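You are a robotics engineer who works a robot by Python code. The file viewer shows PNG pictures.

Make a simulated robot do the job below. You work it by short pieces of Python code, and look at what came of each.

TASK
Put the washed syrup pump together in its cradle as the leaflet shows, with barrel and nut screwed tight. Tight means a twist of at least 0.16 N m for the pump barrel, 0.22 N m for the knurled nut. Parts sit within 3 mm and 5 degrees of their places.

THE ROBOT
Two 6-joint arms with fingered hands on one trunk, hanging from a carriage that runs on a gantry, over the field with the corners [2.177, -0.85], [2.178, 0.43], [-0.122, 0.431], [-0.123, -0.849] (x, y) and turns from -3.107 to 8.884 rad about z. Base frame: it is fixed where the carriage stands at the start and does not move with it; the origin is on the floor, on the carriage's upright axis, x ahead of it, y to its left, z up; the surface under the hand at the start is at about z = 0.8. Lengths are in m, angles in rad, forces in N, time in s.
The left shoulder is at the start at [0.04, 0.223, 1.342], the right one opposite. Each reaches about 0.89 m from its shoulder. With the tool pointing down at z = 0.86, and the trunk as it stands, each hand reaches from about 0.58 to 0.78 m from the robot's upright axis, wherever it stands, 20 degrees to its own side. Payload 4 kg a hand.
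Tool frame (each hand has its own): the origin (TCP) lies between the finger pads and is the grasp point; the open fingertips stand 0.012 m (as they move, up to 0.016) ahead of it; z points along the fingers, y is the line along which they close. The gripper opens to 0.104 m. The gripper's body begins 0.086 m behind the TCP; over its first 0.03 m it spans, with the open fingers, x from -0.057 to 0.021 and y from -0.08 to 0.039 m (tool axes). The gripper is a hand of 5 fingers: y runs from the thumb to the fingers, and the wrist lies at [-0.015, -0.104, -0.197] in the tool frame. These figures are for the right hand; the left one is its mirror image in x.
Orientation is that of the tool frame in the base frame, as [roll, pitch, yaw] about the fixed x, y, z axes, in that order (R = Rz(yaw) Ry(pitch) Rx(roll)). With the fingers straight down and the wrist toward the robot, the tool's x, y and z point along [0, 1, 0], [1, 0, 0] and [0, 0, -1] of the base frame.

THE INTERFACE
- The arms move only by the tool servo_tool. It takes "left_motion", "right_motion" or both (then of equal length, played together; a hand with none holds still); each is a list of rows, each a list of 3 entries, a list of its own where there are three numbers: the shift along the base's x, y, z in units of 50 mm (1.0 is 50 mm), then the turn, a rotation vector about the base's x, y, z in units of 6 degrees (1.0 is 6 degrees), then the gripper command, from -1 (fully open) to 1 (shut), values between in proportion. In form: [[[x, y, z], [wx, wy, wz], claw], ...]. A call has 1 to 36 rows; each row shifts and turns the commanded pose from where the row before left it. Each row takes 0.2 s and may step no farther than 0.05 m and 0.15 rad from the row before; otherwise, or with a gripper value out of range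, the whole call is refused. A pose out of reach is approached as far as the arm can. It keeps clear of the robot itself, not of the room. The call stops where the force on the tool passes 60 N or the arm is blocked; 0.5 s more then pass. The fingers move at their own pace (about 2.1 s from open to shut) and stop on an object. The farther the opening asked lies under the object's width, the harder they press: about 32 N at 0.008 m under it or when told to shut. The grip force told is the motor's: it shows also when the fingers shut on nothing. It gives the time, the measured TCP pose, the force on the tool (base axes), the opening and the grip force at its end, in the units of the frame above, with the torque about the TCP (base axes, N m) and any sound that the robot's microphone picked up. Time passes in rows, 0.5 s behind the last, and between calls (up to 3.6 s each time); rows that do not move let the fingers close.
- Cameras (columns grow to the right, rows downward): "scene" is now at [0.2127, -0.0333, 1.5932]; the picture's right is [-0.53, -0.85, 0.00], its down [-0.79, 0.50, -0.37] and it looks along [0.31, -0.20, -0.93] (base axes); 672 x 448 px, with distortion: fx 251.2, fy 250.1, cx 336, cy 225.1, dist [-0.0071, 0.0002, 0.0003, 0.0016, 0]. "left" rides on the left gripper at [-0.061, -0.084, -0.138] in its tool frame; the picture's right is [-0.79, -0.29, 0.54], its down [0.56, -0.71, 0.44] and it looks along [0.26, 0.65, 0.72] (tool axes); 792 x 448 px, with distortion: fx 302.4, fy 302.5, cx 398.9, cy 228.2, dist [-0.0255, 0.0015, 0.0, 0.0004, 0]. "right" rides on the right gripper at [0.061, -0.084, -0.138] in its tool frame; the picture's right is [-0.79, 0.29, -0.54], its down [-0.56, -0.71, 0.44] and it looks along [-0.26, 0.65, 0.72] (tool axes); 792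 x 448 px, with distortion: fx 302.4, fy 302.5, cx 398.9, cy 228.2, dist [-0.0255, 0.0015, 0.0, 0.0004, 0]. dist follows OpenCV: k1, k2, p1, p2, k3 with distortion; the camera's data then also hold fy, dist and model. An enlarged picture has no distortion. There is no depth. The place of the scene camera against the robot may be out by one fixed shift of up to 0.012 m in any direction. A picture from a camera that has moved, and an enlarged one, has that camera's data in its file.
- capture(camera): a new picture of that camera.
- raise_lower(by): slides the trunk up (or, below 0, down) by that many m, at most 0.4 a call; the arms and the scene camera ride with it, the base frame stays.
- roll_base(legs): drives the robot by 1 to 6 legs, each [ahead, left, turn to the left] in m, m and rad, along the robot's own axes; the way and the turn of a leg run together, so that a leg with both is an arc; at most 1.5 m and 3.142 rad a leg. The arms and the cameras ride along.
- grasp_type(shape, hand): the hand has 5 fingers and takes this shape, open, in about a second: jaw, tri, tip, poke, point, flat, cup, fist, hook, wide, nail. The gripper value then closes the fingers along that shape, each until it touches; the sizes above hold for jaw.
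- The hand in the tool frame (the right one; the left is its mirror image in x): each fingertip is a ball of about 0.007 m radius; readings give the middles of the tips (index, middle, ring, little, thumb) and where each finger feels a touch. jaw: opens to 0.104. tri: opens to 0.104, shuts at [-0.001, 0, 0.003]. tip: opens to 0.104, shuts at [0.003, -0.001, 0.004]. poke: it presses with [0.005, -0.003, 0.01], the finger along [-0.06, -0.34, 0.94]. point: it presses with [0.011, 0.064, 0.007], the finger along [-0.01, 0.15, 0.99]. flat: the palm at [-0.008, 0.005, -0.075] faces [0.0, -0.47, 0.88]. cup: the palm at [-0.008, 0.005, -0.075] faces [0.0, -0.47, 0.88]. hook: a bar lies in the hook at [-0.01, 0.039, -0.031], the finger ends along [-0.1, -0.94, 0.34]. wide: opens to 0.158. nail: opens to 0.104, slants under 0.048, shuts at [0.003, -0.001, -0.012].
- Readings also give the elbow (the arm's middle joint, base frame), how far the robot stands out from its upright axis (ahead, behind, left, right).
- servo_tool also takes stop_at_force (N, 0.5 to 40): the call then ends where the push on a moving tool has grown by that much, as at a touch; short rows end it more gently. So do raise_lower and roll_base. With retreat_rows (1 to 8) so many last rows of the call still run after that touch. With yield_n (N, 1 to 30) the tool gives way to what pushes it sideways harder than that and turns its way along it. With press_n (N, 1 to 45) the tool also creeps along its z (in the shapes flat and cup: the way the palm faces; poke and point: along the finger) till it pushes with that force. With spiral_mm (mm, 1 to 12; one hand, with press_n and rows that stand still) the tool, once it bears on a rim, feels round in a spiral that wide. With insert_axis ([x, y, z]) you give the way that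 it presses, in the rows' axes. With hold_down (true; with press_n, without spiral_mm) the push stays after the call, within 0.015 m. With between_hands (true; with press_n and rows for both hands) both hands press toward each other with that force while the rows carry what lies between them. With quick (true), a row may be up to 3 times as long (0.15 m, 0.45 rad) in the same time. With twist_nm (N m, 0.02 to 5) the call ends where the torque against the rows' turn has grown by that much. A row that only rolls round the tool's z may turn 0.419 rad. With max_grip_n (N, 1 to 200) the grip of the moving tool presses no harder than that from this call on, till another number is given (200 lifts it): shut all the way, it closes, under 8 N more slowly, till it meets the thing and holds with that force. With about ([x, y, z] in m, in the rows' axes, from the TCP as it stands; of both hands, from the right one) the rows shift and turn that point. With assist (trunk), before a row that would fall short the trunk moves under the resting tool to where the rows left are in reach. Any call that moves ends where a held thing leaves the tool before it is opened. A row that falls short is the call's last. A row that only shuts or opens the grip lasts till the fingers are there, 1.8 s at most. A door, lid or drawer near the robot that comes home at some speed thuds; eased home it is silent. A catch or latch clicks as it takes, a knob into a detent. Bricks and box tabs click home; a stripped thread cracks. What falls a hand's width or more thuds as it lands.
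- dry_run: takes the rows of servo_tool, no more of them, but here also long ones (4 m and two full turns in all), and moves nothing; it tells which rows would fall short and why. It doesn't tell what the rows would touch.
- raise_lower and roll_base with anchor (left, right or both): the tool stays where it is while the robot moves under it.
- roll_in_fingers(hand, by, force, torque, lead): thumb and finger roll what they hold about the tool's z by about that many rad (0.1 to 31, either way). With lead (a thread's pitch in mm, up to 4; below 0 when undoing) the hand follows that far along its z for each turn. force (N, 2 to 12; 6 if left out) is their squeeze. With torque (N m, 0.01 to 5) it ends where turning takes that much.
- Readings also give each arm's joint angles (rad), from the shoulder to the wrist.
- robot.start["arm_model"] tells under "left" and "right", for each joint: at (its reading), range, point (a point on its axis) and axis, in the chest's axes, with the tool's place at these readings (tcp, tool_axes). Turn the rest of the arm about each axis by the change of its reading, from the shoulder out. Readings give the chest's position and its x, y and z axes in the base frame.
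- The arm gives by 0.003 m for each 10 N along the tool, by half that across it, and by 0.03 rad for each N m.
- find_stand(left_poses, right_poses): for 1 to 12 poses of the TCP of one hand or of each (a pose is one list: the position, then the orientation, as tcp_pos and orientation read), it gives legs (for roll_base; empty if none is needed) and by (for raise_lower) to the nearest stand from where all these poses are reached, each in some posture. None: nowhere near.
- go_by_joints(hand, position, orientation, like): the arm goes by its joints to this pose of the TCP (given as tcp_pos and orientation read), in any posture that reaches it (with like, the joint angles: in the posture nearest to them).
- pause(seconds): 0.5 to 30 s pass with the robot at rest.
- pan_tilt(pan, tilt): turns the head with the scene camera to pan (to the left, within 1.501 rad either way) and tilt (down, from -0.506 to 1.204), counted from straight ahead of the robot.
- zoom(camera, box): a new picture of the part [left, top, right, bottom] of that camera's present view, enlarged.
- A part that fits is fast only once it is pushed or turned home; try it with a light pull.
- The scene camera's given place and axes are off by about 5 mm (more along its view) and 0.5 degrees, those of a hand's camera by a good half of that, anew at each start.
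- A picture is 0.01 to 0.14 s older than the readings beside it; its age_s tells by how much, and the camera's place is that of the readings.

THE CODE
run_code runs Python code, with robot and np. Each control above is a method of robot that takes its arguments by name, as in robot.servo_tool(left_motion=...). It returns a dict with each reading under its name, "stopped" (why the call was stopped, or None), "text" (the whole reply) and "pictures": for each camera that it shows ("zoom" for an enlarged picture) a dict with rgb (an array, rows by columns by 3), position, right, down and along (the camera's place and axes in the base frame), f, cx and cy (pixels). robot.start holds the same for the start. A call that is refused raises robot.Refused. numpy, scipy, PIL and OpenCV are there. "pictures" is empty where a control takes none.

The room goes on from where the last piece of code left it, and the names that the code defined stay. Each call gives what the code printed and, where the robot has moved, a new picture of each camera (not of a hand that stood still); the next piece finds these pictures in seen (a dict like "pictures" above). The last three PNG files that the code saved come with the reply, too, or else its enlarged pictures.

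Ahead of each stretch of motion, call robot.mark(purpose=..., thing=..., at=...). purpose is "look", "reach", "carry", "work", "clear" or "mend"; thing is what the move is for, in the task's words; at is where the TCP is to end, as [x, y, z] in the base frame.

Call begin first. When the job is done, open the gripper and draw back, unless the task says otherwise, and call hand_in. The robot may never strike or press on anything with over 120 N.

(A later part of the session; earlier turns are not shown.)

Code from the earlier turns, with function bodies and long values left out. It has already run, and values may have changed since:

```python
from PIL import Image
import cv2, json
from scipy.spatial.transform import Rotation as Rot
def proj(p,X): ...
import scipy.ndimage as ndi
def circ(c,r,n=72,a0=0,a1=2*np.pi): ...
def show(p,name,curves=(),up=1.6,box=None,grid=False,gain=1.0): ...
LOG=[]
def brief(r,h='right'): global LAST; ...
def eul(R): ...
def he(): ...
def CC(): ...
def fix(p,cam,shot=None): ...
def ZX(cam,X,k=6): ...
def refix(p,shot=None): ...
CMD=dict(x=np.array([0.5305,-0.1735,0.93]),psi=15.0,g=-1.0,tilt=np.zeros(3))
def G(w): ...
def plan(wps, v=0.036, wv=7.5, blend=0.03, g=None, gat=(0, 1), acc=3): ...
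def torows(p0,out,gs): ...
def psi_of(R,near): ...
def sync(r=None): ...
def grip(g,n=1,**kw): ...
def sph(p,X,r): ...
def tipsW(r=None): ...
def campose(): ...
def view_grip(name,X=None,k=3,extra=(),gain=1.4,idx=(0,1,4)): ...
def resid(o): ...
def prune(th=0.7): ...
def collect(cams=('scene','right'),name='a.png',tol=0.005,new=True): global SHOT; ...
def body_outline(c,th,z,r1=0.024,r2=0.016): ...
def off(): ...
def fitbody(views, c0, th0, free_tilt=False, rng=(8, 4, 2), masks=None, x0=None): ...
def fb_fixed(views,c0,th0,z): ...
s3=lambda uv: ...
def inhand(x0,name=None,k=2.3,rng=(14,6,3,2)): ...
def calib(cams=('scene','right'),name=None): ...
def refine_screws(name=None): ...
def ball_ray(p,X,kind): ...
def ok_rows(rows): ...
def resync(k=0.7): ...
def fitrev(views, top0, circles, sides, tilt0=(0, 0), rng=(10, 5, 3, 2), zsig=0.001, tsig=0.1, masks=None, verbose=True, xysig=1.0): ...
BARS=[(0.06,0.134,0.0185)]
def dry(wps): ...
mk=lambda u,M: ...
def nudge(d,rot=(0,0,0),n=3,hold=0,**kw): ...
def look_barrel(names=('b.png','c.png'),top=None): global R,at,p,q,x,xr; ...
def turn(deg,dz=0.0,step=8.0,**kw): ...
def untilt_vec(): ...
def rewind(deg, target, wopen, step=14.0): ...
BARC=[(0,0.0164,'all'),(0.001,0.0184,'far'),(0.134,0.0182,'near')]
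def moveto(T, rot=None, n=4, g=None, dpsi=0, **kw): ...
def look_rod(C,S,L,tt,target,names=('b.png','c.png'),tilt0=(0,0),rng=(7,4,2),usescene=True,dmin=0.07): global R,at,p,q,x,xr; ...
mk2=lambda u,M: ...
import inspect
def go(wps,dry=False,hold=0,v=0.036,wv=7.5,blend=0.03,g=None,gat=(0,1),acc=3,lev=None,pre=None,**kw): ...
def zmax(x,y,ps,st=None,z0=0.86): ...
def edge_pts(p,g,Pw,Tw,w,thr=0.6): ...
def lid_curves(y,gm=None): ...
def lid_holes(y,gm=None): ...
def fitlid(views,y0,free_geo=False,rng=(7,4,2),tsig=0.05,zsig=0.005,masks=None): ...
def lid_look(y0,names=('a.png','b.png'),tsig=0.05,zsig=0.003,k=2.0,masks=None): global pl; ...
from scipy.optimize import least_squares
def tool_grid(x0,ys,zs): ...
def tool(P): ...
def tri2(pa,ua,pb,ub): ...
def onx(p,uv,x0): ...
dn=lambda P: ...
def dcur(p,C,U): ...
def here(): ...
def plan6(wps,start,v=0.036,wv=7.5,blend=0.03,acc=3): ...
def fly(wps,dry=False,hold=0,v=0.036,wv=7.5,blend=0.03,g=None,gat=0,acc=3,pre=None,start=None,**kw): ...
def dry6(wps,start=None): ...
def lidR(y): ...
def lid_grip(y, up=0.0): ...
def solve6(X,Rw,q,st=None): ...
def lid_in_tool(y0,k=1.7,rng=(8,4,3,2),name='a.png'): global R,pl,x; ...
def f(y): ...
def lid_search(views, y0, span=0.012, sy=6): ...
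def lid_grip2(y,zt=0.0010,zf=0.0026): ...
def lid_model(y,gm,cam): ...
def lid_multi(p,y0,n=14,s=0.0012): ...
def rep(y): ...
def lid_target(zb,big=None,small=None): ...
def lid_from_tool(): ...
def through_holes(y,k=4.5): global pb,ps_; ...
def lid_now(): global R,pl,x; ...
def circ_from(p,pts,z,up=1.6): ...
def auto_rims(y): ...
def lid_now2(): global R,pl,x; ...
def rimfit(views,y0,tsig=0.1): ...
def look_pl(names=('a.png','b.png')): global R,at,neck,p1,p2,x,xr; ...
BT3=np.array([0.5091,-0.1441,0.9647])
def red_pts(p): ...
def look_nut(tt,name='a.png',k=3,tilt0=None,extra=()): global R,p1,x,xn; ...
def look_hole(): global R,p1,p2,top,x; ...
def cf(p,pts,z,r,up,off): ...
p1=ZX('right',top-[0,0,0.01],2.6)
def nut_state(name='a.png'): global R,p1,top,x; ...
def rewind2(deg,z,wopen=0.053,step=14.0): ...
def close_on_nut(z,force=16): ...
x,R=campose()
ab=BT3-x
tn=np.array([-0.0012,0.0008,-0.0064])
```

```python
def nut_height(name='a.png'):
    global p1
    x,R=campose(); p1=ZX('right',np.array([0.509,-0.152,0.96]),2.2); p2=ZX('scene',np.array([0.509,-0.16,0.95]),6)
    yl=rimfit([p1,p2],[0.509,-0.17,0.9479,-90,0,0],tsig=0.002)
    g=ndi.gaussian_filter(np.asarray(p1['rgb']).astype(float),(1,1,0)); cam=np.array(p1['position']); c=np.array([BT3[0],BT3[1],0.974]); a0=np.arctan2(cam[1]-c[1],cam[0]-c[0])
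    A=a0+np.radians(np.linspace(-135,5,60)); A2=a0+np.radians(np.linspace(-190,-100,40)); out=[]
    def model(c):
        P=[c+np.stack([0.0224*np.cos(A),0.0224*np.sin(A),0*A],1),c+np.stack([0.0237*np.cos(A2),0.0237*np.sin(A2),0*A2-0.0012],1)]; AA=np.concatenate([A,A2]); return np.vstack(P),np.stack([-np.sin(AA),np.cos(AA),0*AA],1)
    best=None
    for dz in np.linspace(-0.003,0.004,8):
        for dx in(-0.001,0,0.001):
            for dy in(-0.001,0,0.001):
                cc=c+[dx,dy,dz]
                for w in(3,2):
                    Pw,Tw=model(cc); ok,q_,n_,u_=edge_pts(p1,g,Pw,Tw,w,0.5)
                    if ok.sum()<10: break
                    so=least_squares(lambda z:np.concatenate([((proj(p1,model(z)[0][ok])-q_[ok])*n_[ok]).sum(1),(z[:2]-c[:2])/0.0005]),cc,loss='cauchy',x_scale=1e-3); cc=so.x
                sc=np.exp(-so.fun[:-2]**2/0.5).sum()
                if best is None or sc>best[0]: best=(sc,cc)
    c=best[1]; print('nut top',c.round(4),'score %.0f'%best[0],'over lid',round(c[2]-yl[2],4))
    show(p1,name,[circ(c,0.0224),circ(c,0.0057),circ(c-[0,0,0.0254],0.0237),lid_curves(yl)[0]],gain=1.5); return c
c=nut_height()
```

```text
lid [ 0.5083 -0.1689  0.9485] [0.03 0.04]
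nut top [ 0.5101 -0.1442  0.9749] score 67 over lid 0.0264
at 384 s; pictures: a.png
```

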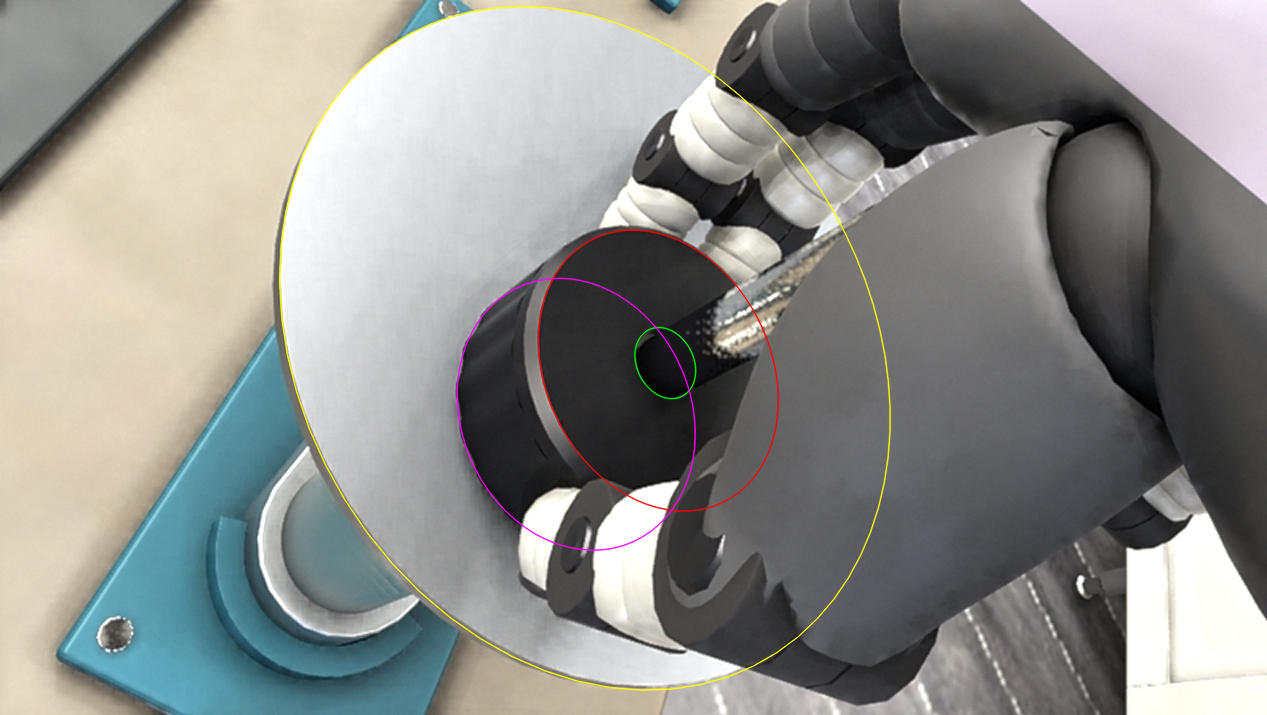

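```python
r=rewind2(200,0.9685)
r=close_on_nut(0.9685,force=30)
calib(); x,R=campose(); ab=BT3-x; ab[2]=0; print(ab)
r=turn(-200,step=6,press_n=3,insert_axis=[0,0,-1],twist_nm=0.13,about=ab.round(5).tolist())
calib(); c=nut_height()
```

```text
t 388.9 stop None pos [0.5091, -0.1453, 0.9685] psi 110.8 zaxis [ 0.006  0.001 -1.   ] F [-1.9, -1.7, 1.4] T [-0.07, -0.01, -0.07] w 0.0527 gf 0.0
    right joints allow a turn about the tool's z of: [3.665, -0.349]
    right_touch: [-, -, -, -, [-0.0004, -0.0372, 0.0118]]
cost 164.2 n 822 rms 0.07 mm
right [-0.0026  0.0005  0.0005  0.0002 -0.0001  0.001 ] sd [0.0003 0.0003 0.0004 0.0007 0.0008 0.0008]
cradle [ 0.508  -0.1697  0.8105] [0.0001 0.0001 0.0005] red [0.5896 0.0673 0.8082] blue [ 0.5882 -0.2533  0.8097]
shots {86: [0.4, 0.1, 0.2, 0.1, 0.9, -0.4], 87: [0.1, 0.2, -0.0, -0.4, 0.1, -0.4], 88: [-0.3, -0.3, 0.0, 0.6, -0.5, 0.5], 89: [-0.4, -0.6, -0.0, 0.9, -0.8, 1.1]}
cam in tool [ 0.0609 -0.0833 -0.1362] [-0.6148  0.8312  2.4561]
to centre mm [-0.5 -0.6  1.5]
t 390.5 stop None pos [0.5094, -0.1444, 0.9703] psi 110.8 zaxis [-0.001  0.002 -1.   ] F [-0.4, 0.6, 1.9] T [-0.07, -0.06, -0.01] w 0.0136 gf 0.0
    right joints allow a turn about the tool's z of: [3.665, -0.349]
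    right_touch: [-, [-0.0135, 0.012, 0.0112], -, -, [-0.0024, -0.028, -0.0092]]
cost 165.4 n 830 rms 0.07 mm
right [-0.0026  0.0005  0.0005  0.0002 -0.0001  0.001 ] sd [0.0003 0.0003 0.0004 0.0007 0.0008 0.0008]
cradle [ 0.508  -0.1697  0.8105] [0.0001 0.0001 0.0005] red [0.5896 0.0673 0.8082] blue [ 0.5882 -0.2533  0.8097]
shots {87: [0.1, 0.2, -0.0, -0.5, 0.1, -0.4], 88: [-0.3, -0.3, 0.0, 0.6, -0.5, 0.5], 89: [-0.4, -0.6, -0.0, 0.9, -0.8, 1.1], 90: [-0.0, -0.2, 0.1, 0.4, 0.1, 0.2]}
cam in tool [ 0.0624 -0.0838 -0.1375] [-0.6136  0.8269  2.4587]
[0.0007 0.0008 0.    ]
t 398.0 stop None pos [0.5099, -0.1432, 0.9685] psi -89.1 zaxis [ 0.004 -0.002 -1.   ] F [0.3, 0.0, 0.6] T [0.01, -0.01, -0.01] w 0.0148 gf 0.1
    right joints allow a turn about the tool's z of: [0.175, -3.84]
cost 167.6 n 839 rms 0.07 mm
right [-0.0026  0.0006  0.0005  0.0003 -0.0002  0.0011] sd [0.0003 0.0003 0.0004 0.0007 0.0008 0.0008]
cradle [ 0.508  -0.1697  0.8105] [0.0001 0.0001 0.0005] red [0.5896 0.0672 0.8082] blue [ 0.5882 -0.2533  0.8097]
shots {88: [-0.3, -0.3, 0.0, 0.7, -0.5, 0.6], 89: [-0.5, -0.6, -0.0, 0.9, -0.8, 1.1], 90: [-0.0, -0.2, 0.1, 0.4, 0.0, 0.3], 91: [0.1, 0.6, -0.5, 0.8, -1.0, -1.3]}
cam in tool [ 0.0615 -0.0821 -0.1377] [-0.6117  0.8253  2.4604]
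lid [ 0.5071 -0.1703  0.9505] [-0.01 -0.03]
nut top [ 0.5091 -0.1425  0.9802] score 23 over lid 0.0298
at 398 s; pictures: scene, right, a.png
```

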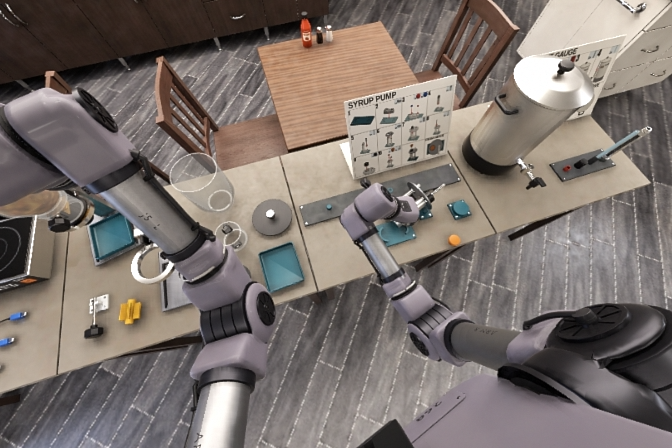

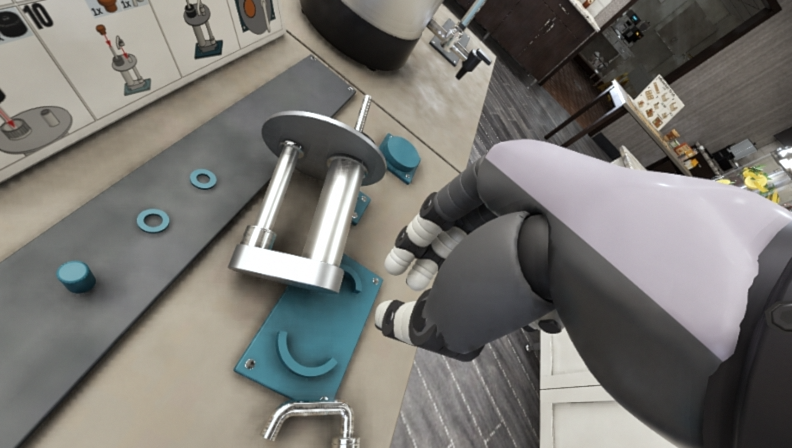

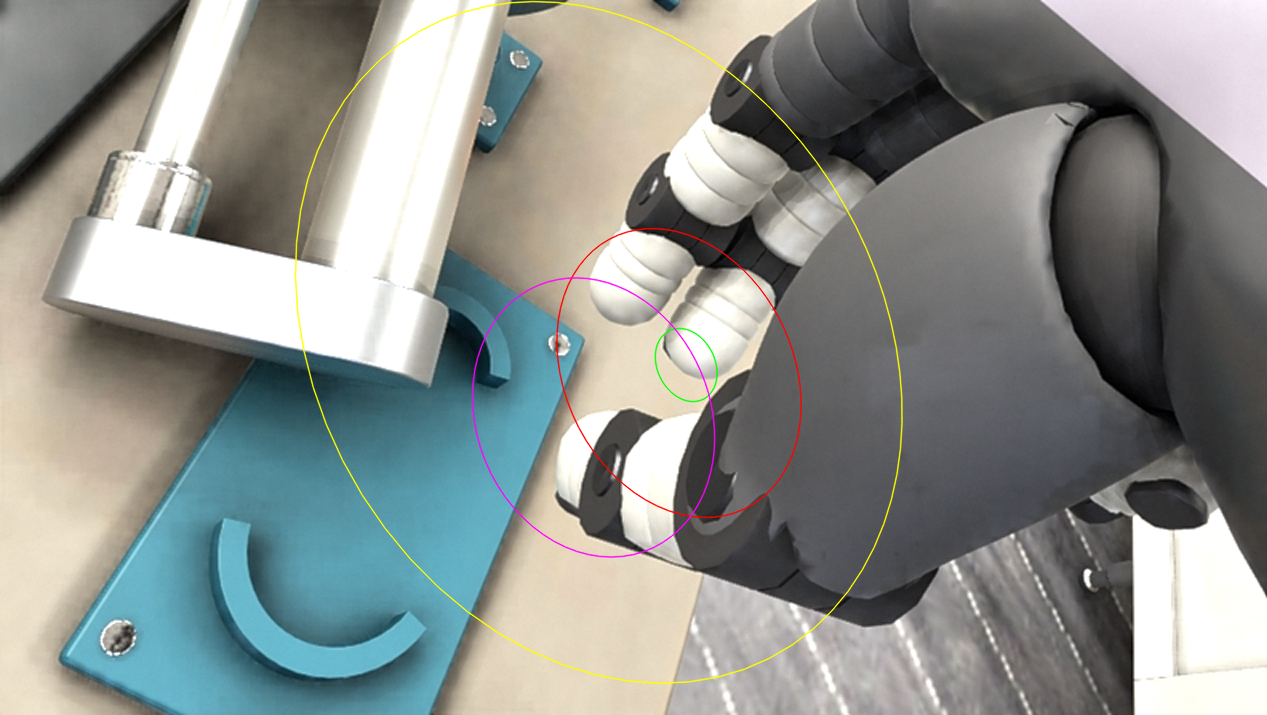

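```python
x,R=campose()
PC=np.array([0.58,-0.27,0.84])
p1=ZX('right',PC,2.2); p2=ZX('scene',np.array([0.57,-0.26,0.84]),4.5)
show(p1,'a.png',[],gain=1.0); show(p2,'b.png',[],up=2)
fall1,fall2=p1,p2
r=robot.capture(camera='left'); Image.fromarray(np.asarray(r['pictures']['left']['rgb']).astype(np.uint8)).save('c.png')
for l in LOG[-3:]: print(l['text'].count('heard'), [t for t in l['text'].split('\n') if 'heard' in t])
```

```text
0 []
0 []
0 []
at 398 s; pictures: a.png, b.png, c.png
```

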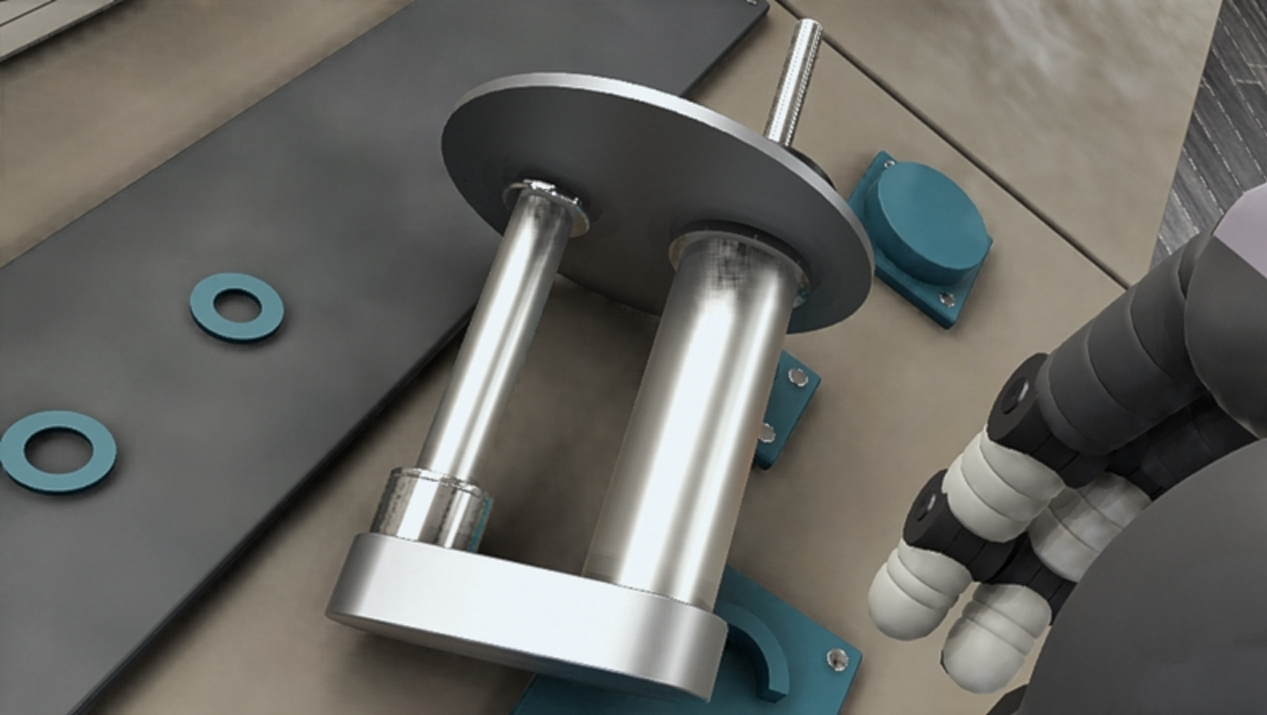

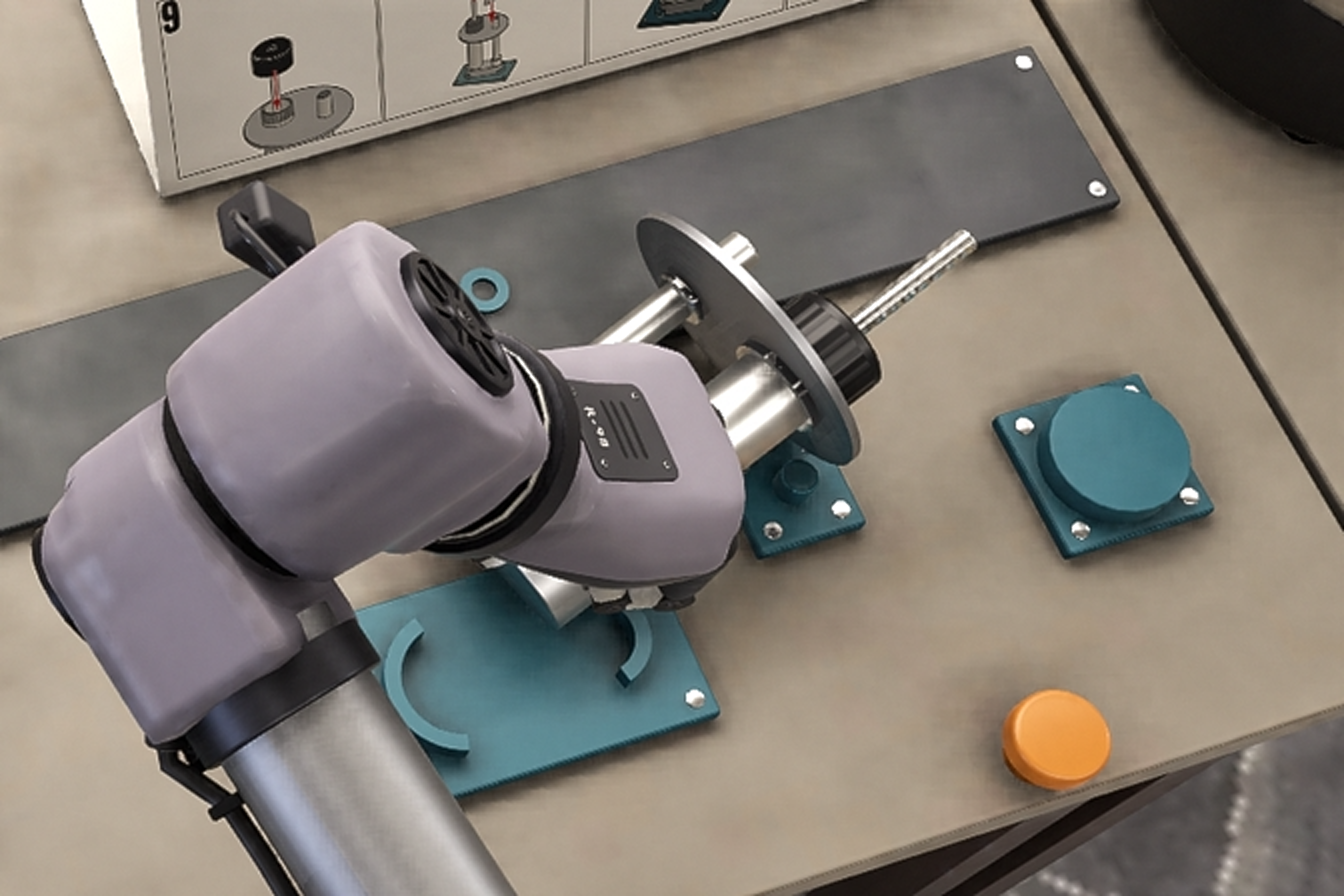

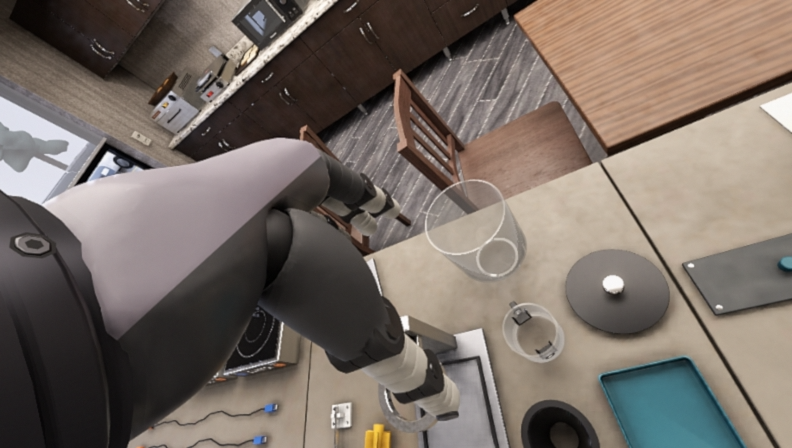

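```python
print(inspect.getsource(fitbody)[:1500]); print(BARC,BARS)
for n_ in('bodycurves','body_curves','BODY','LM','LMK'):
    if n_ in globals(): print(n_,type(globals()[n_]))
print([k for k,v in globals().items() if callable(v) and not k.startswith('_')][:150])
pts={'rodtop':((808,22),(967,238)),'lidtopish':None}
P,e=tri2(fall1,np.array((808,22))/1.6,fall2,np.array((968,238))/2); print('rod top',P,e)
P2,e=tri2(fall1,np.array((706,700))/1.6,fall2,np.array((556,626))/2); print('body bottom big end',P2,e)
P3,e=tri2(fall1,np.array((545,208))/1.6,fall2,np.array((684,298))/2); print('collar',P3,e)
P4,e=tri2(fall1,np.array((738,268))/1.6,fall2,np.array((772,385))/2); print('flange',P4,e)
```

```text
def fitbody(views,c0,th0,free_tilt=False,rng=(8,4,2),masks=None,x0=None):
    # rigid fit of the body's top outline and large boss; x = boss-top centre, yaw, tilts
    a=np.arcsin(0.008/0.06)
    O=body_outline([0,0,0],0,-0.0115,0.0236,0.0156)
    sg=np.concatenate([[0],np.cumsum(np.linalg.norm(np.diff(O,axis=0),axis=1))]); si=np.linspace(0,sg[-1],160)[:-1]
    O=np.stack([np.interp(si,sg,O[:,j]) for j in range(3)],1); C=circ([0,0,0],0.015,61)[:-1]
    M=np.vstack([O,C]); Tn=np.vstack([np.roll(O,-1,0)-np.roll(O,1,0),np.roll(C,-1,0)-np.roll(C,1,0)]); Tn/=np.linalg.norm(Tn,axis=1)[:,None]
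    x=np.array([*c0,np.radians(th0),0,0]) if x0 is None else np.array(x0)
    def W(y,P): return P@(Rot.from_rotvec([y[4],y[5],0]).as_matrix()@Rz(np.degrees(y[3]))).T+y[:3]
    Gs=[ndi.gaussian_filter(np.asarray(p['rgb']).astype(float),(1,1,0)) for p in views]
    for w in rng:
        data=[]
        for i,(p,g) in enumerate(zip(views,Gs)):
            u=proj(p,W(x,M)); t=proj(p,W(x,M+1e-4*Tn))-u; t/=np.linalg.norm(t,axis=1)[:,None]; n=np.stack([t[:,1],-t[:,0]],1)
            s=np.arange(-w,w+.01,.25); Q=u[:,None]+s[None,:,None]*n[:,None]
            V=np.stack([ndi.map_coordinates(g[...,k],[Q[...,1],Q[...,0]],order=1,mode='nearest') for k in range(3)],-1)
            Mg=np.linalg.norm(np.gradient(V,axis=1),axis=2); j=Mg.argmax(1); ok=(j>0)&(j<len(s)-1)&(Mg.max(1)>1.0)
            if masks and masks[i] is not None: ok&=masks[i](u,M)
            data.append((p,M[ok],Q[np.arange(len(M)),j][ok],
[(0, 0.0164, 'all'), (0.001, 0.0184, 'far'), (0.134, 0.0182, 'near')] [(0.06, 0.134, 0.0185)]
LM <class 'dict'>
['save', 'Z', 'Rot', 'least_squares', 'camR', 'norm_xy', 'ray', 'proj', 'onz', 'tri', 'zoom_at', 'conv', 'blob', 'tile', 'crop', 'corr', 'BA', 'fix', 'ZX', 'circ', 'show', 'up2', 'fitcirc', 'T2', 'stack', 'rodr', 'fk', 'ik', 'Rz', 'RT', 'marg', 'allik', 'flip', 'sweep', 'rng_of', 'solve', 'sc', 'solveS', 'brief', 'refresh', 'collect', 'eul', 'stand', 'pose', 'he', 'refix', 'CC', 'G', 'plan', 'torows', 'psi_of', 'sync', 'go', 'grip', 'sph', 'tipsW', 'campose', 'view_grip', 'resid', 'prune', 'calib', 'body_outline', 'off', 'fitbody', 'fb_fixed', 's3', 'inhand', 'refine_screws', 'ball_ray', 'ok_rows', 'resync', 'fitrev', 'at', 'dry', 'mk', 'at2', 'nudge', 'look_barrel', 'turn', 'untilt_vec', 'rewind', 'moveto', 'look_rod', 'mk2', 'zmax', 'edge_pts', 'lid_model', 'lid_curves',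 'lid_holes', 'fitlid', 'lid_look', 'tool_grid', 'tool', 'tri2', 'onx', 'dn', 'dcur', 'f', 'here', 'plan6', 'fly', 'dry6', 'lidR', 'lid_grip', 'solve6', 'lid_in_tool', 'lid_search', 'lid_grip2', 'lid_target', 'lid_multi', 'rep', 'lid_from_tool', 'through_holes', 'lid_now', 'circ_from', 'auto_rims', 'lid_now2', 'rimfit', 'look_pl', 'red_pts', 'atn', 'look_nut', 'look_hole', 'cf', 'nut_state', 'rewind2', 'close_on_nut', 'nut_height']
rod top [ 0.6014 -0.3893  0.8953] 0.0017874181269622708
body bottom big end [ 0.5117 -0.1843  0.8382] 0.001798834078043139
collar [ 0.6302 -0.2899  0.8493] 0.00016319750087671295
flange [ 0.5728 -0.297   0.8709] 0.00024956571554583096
at 398 s; pictures: none, as the robot has not moved
```

```python
from PIL import Image
ps=robot.capture(camera='scene')['pictures']['scene']
ph=robot.capture(camera='right')['pictures']['right']
Image.fromarray(ps['rgb']).resize((1344,896),Image.LANCZOS).save('/tmp/s.png')
Image.fromarray(ph['rgb']).resize((1584,896),Image.LANCZOS).save('/tmp/h.png')
print({k:v for k,v in ps.items() if k!='rgb'})
print({k:v for k,v in ph.items() if k!='rgb'})
```

```text
{'position': array([0.2625, 0.1222, 1.6949]), 'right': array([-0.2978, -0.9546,  0.    ]), 'down': array([-0.8866,  0.2765, -0.3708]), 'along': array([ 0.354 , -0.1105, -0.9287]), 'f': 251.2, 'cx': 336.0, 'cy': 225.1, 'fy': 250.1, 'dist': array([-0.0071,  0.0002,  0.0003,  0.0016,  0.    ]), 'model': 'radial', 'age_s': 0.091}
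{'position': array([ 0.5696, -0.06  ,  1.1063]), 'right': array([-0.7875, -0.2991,  0.5389]), 'down': array([-0.5653,  0.699 , -0.438 ]), 'along': array([-0.2457, -0.6495, -0.7196]), 'f': 302.4, 'cx': 398.9, 'cy': 228.2, 'fy': 302.5, 'dist': array([-0.0255,  0.0015,  0.    ,  0.0004,  0.    ]), 'model': 'radial', 'age_s': 0.081}
at 398 s; pictures: s.png, h.png
```

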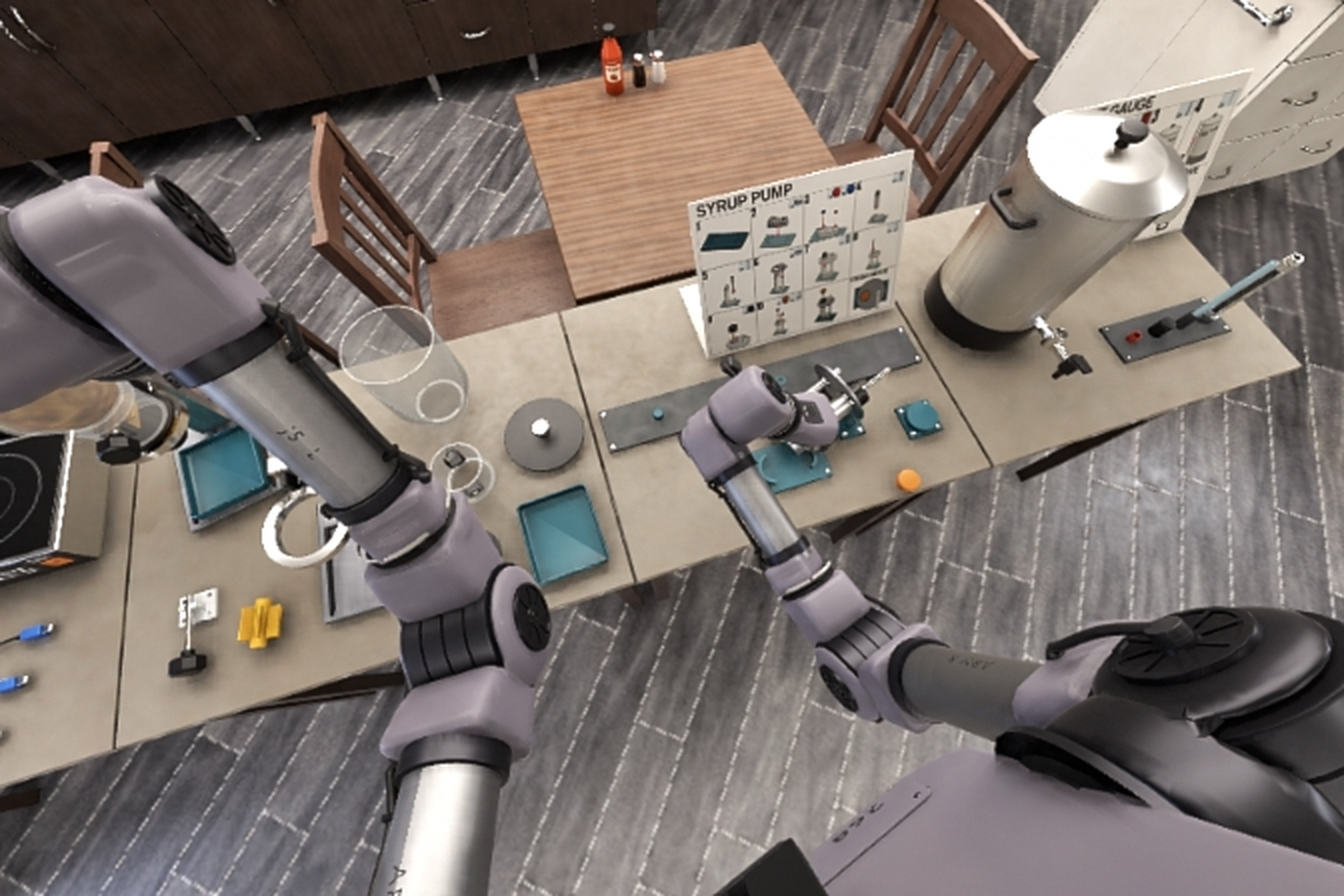

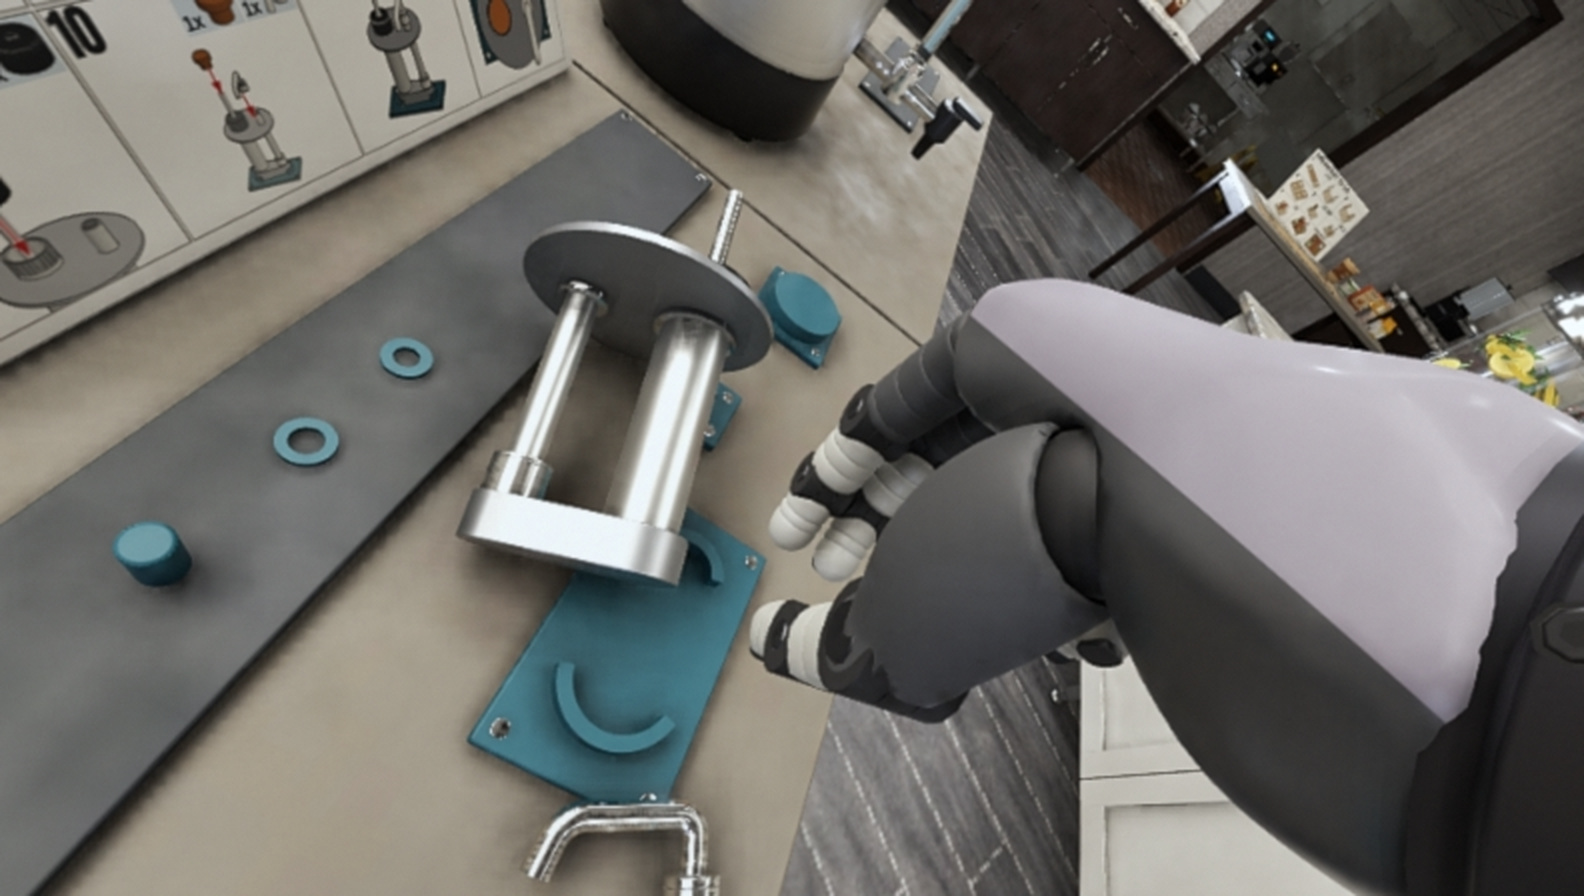

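```python
calib()
def pump_curves(O,Rp):
    C=[]
    def add(P): C.append(np.asarray(P)@Rp.T+O)
    for z in (0,0.0205):
        add(body_outline(np.array([0,0,0.]),0,z,0.0236,0.0156) if False else bodyo(z))
    add(circ([0.026,0,0.1335],0.066)); add(circ([0.026,0,0.1375],0.066))
    add(circ([0,0,0.0205],0.0185)); add(circ([0,0,0.130],0.0225))
    add(circ([0.06,0,0.038],0.0133)); add(circ([0.06,0,0.166],0.008))
    add(circ([0,0,0.164],0.0237)); add(circ([0,0,0.229],0.005))
    return C
def bodyo(z,r1=0.0236,r2=0.0156,L=0.06):
    al=np.arccos((r1-r2)/L)
    a=np.linspace(al,2*np.pi-al,40); b=np.linspace(-al,al,25)
    P=np.vstack([np.stack([r1*np.cos(a),r1*np.sin(a),0*a+z],1),np.stack([L+r2*np.cos(b),r2*np.sin(b),0*b+z],1)])
    return np.vstack([P,P[:1]])
Zp=np.array([0.3,-0.91,0.28]); Zp/=np.linalg.norm(Zp); Xp=np.array([0.93,0.15,-0.35]); Xp-=Zp*(Xp@Zp); Xp/=np.linalg.norm(Xp)
Rp=np.stack([Xp,np.cross(Zp,Xp),Zp],1); Op=np.array([0.573,-0.297,0.871])-0.131*Zp
hA=ZX('right',Op+Rp@[0.026,0,0.10],2.2); sA=ZX('scene',Op+Rp@[0.026,0,0.12],6)
print(hA['rgb'].shape,sA['rgb'].shape)
show(hA,'a.png',pump_curves(Op,Rp),up=1.8); show(sA,'b.png',pump_curves(Op,Rp),up=1.8)
```

```text
cost 169.5 n 847 rms 0.07 mm
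right [-0.0026  0.0006  0.0005  0.0004 -0.0003  0.0012] sd [0.0003 0.0003 0.0004 0.0007 0.0008 0.0007]
cradle [ 0.508  -0.1698  0.8105] [0.0001 0.0001 0.0005] red [0.5896 0.0672 0.8082] blue [ 0.5882 -0.2534  0.8097]
shots {89: [-0.5, -0.6, -0.0, 0.9, -0.9, 1.2], 90: [-0.1, -0.2, 0.1, 0.4, -0.0, 0.3], 91: [0.1, 0.5, -0.4, 0.7, -1.0, -1.3], 92: [0.1, 0.6, -0.4, 0.8, -1.0, -1.2]}
cam in tool [ 0.0615 -0.0821 -0.1377] [-0.6117  0.8253  2.4604]
(447, 792, 3) (448, 672, 3)
at 398 s; pictures: a.png, b.png
```

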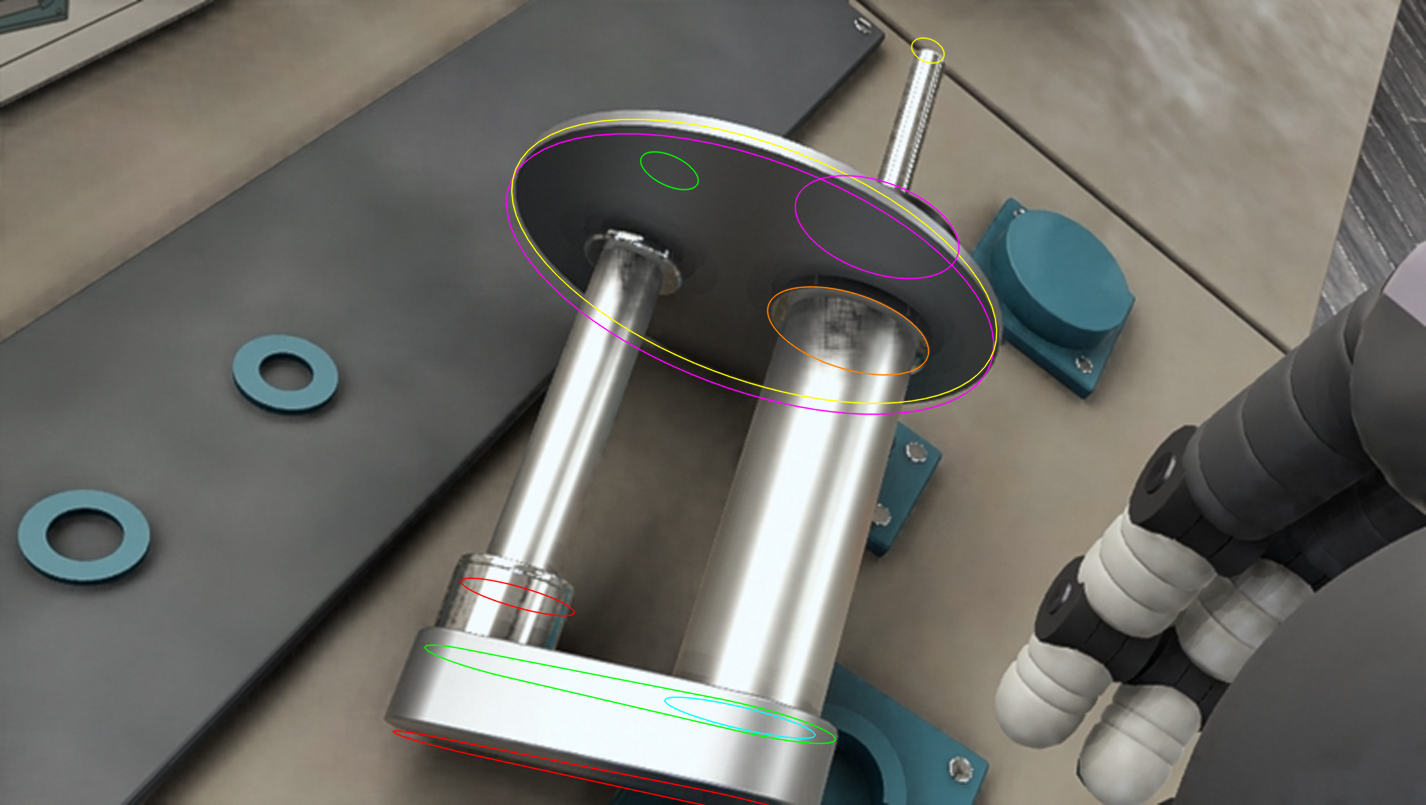

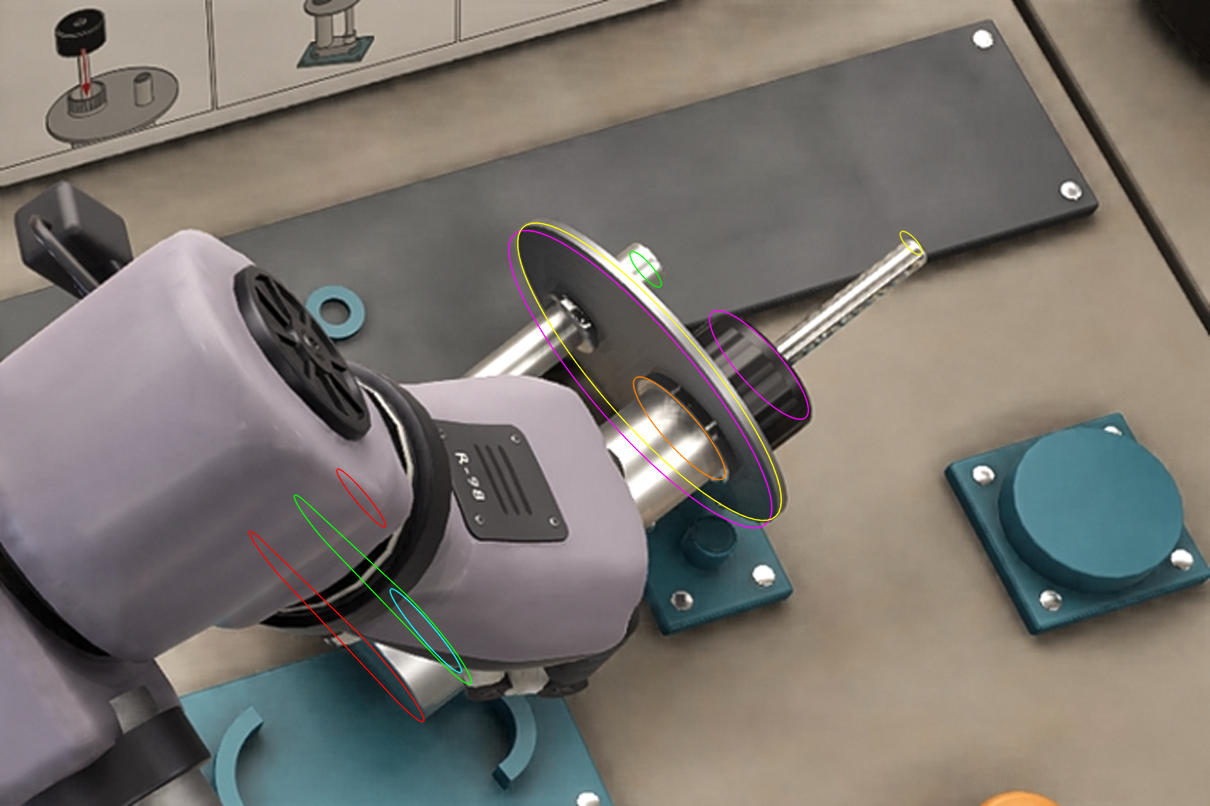

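```python
from scipy.optimize import least_squares
def cyl_sil(p,O,Rp,cx,r,z0,z1,n=14):
    c=(np.array(p['position'])-O)@Rp; d=c[:2]-[cx,0]; D=np.linalg.norm(d); a0=np.arctan2(d[1],d[0]); da=np.arccos(min(1,r/D))
    out=[]
    for s in(-1,1):
        a=a0+s*da; z=np.linspace(z0,z1,n)
        out.append((np.stack([cx+r*np.cos(a)+0*z,r*np.sin(a)+0*z,z],1),np.tile([0,0,1.],(n,1))))
    return out
def ring(cx,z,r,n=60):
    a=np.linspace(0,2*np.pi,n,endpoint=False); return np.stack([cx+r*np.cos(a),r*np.sin(a),z+0*a],1),np.stack([-np.sin(a),np.cos(a),0*a],1)
SOL=[(0,0.0185,0.0205,0.130),(0,0.0225,0.130,0.133),(0.06,0.008,0.038,0.166),(0.06,0.0133,0.0205,0.038),(0.026,0.066,0.1335,0.1375),(0,0.0237,0.139,0.164),(0,0.005,0.164,0.229),(0,0.0236,0,0.0205),(0.06,0.0156,0,0.0205),(0.03,0.0194,0,0.0205)]
def hidden(P,c,eps=0.0012):
    t=np.linspace(0.004,0.16,160); D=c-P; D/=np.linalg.norm(D,axis=1)[:,None]; Q=P[:,None]+t[None,:,None]*D[:,None]; h=np.zeros(len(P),bool)
    for cx,r,z0,z1 in SOL:
        h|=((np.hypot(Q[...,0]-cx,Q[...,1])<r-0.0004)&(Q[...,2]>z0+0.0002)&(Q[...,2]<z1-0.0002)).any(1)
    return h
def pump_edges(p,O,Rp):
    E=[]; c=(np.array(p['position'])-O)@Rp
    for cx,r,z0,z1,n in[(0,0.0185,0.03,0.12,14),(0.06,0.008,0.045,0.12,12),(0,0.005,0.172,0.222,10),(0,0.0237,0.144,0.16,4)]:
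        E+=cyl_sil(p,O,Rp,cx,r,z0,z1,n)
    zs=(0.1335,0.1375)
    for z in zs: E.append(ring(0.026,z,0.066))
    for z in(0,0.0205):
        B=bodyo(z); B=np.vstack([B[:-1:2]]+[np.linspace(B[39],B[40],8)[1:-1],np.linspace(B[64],B[0],8)[1:-1]])
        T=[]
        Bf=bodyo(z); 
        for b in B:
            A_=Bf[:-1];D_=np.diff(Bf,axis=0); t=np.clip(((b-A_)*D_).sum(1)/(D_*D_).sum(1),0,1); k=np.linalg.norm(A_+t[:,None]*D_-b,axis=1).argmin(); T.append(D_[k]/np.linalg.norm(D_[k]))
        E.append((B,np.array(T)))
    P=np.vstack([e[0] for e in E]); T=np.vstack([e[1] for e in E]); v=~hidden(P,c)
    return P[v],T[v]
def fitpump(views,O,Rp,ws=(8,5,3,2.5),masks=None,name=None,prior=(0.01,0.15)):
    O=np.array(O,float); Rp=np.array(Rp); gs=[cv2.GaussianBlur(np.asarray(p['rgb']).astype(np.float32),(0,0),0.8) for p in views]
    for w in ws:
        D=[]
        for i,(p,g) in enumerate(zip(views,gs)):
            P,T=pump_edges(p,O,Rp); ok,Q,n,u=edge_pts(p,g,P@Rp.T+O,T@Rp.T,w,thr=1.0)
            if masks and masks[i] is not None: ok&=masks[i](u)
            mm=np.linalg.norm(O-p['position'])/p['f']*1000
            D.append((p,P[ok],Q[ok],n[ok],mm))
        c0=O+Rp@[0.02,0,0.11]
        def up_(x):
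            dR=Rot.from_rotvec(x[3:]).as_matrix(); return c0+dR@(O-c0)+x[:3],dR@Rp
        def res(x):
            O2,R2=up_(x); return np.concatenate([((proj(p,P@R2.T+O2)-Q)*n).sum(1)*mm for p,P,Q,n,mm in D if len(P)]+[x[:3]/prior[0]*0.3,x[3:]/prior[1]*0.3])
        s=least_squares(res,np.zeros(6),loss='cauchy',f_scale=0.3); O,Rp=up_(s.x)
    r=res(s.x)[:-6]; print('n',len(r),'med mm',np.median(abs(r)).round(2),'O',O.round(4),'Xp',Rp[:,0].round(3),'Zp',Rp[:,2].round(3))
    return O,Rp
hB=ZX('right',Op+Rp@[0.026,0,0.07],2.0)
Op0=Op+0.004*Rp[:,2]
msk_s=lambda u:(u[:,0]>340)|((u[:,1]<205)&(u[:,0]>255))
Op,Rp=fitpump([hB,sA],Op0,Rp,ws=(8,6,4,3,2.5),masks=[None,msk_s])
show(hB,'a.png',pump_curves(Op,Rp),up=1.8); show(sA,'b.png',pump_curves(Op,Rp),up=1.8)
for nm,C in zip(['body0','body1','lid0','lid1'],pump_curves(Op,Rp)):
    print(nm,C[C[:,2].argmin()].round(4))
```

```text
n 275 med mm 0.2 O [ 0.5345 -0.1811  0.8305] Xp [ 0.942  0.213 -0.258] Zp [ 0.288 -0.908  0.304]
body0 [ 0.5922 -0.1729  0.8001]
body1 [ 0.5981 -0.1915  0.8064]
lid0 [ 0.6017 -0.3165  0.8015]
lid1 [ 0.6028 -0.3201  0.8027]
at 398 s; pictures: a.png, b.png
```

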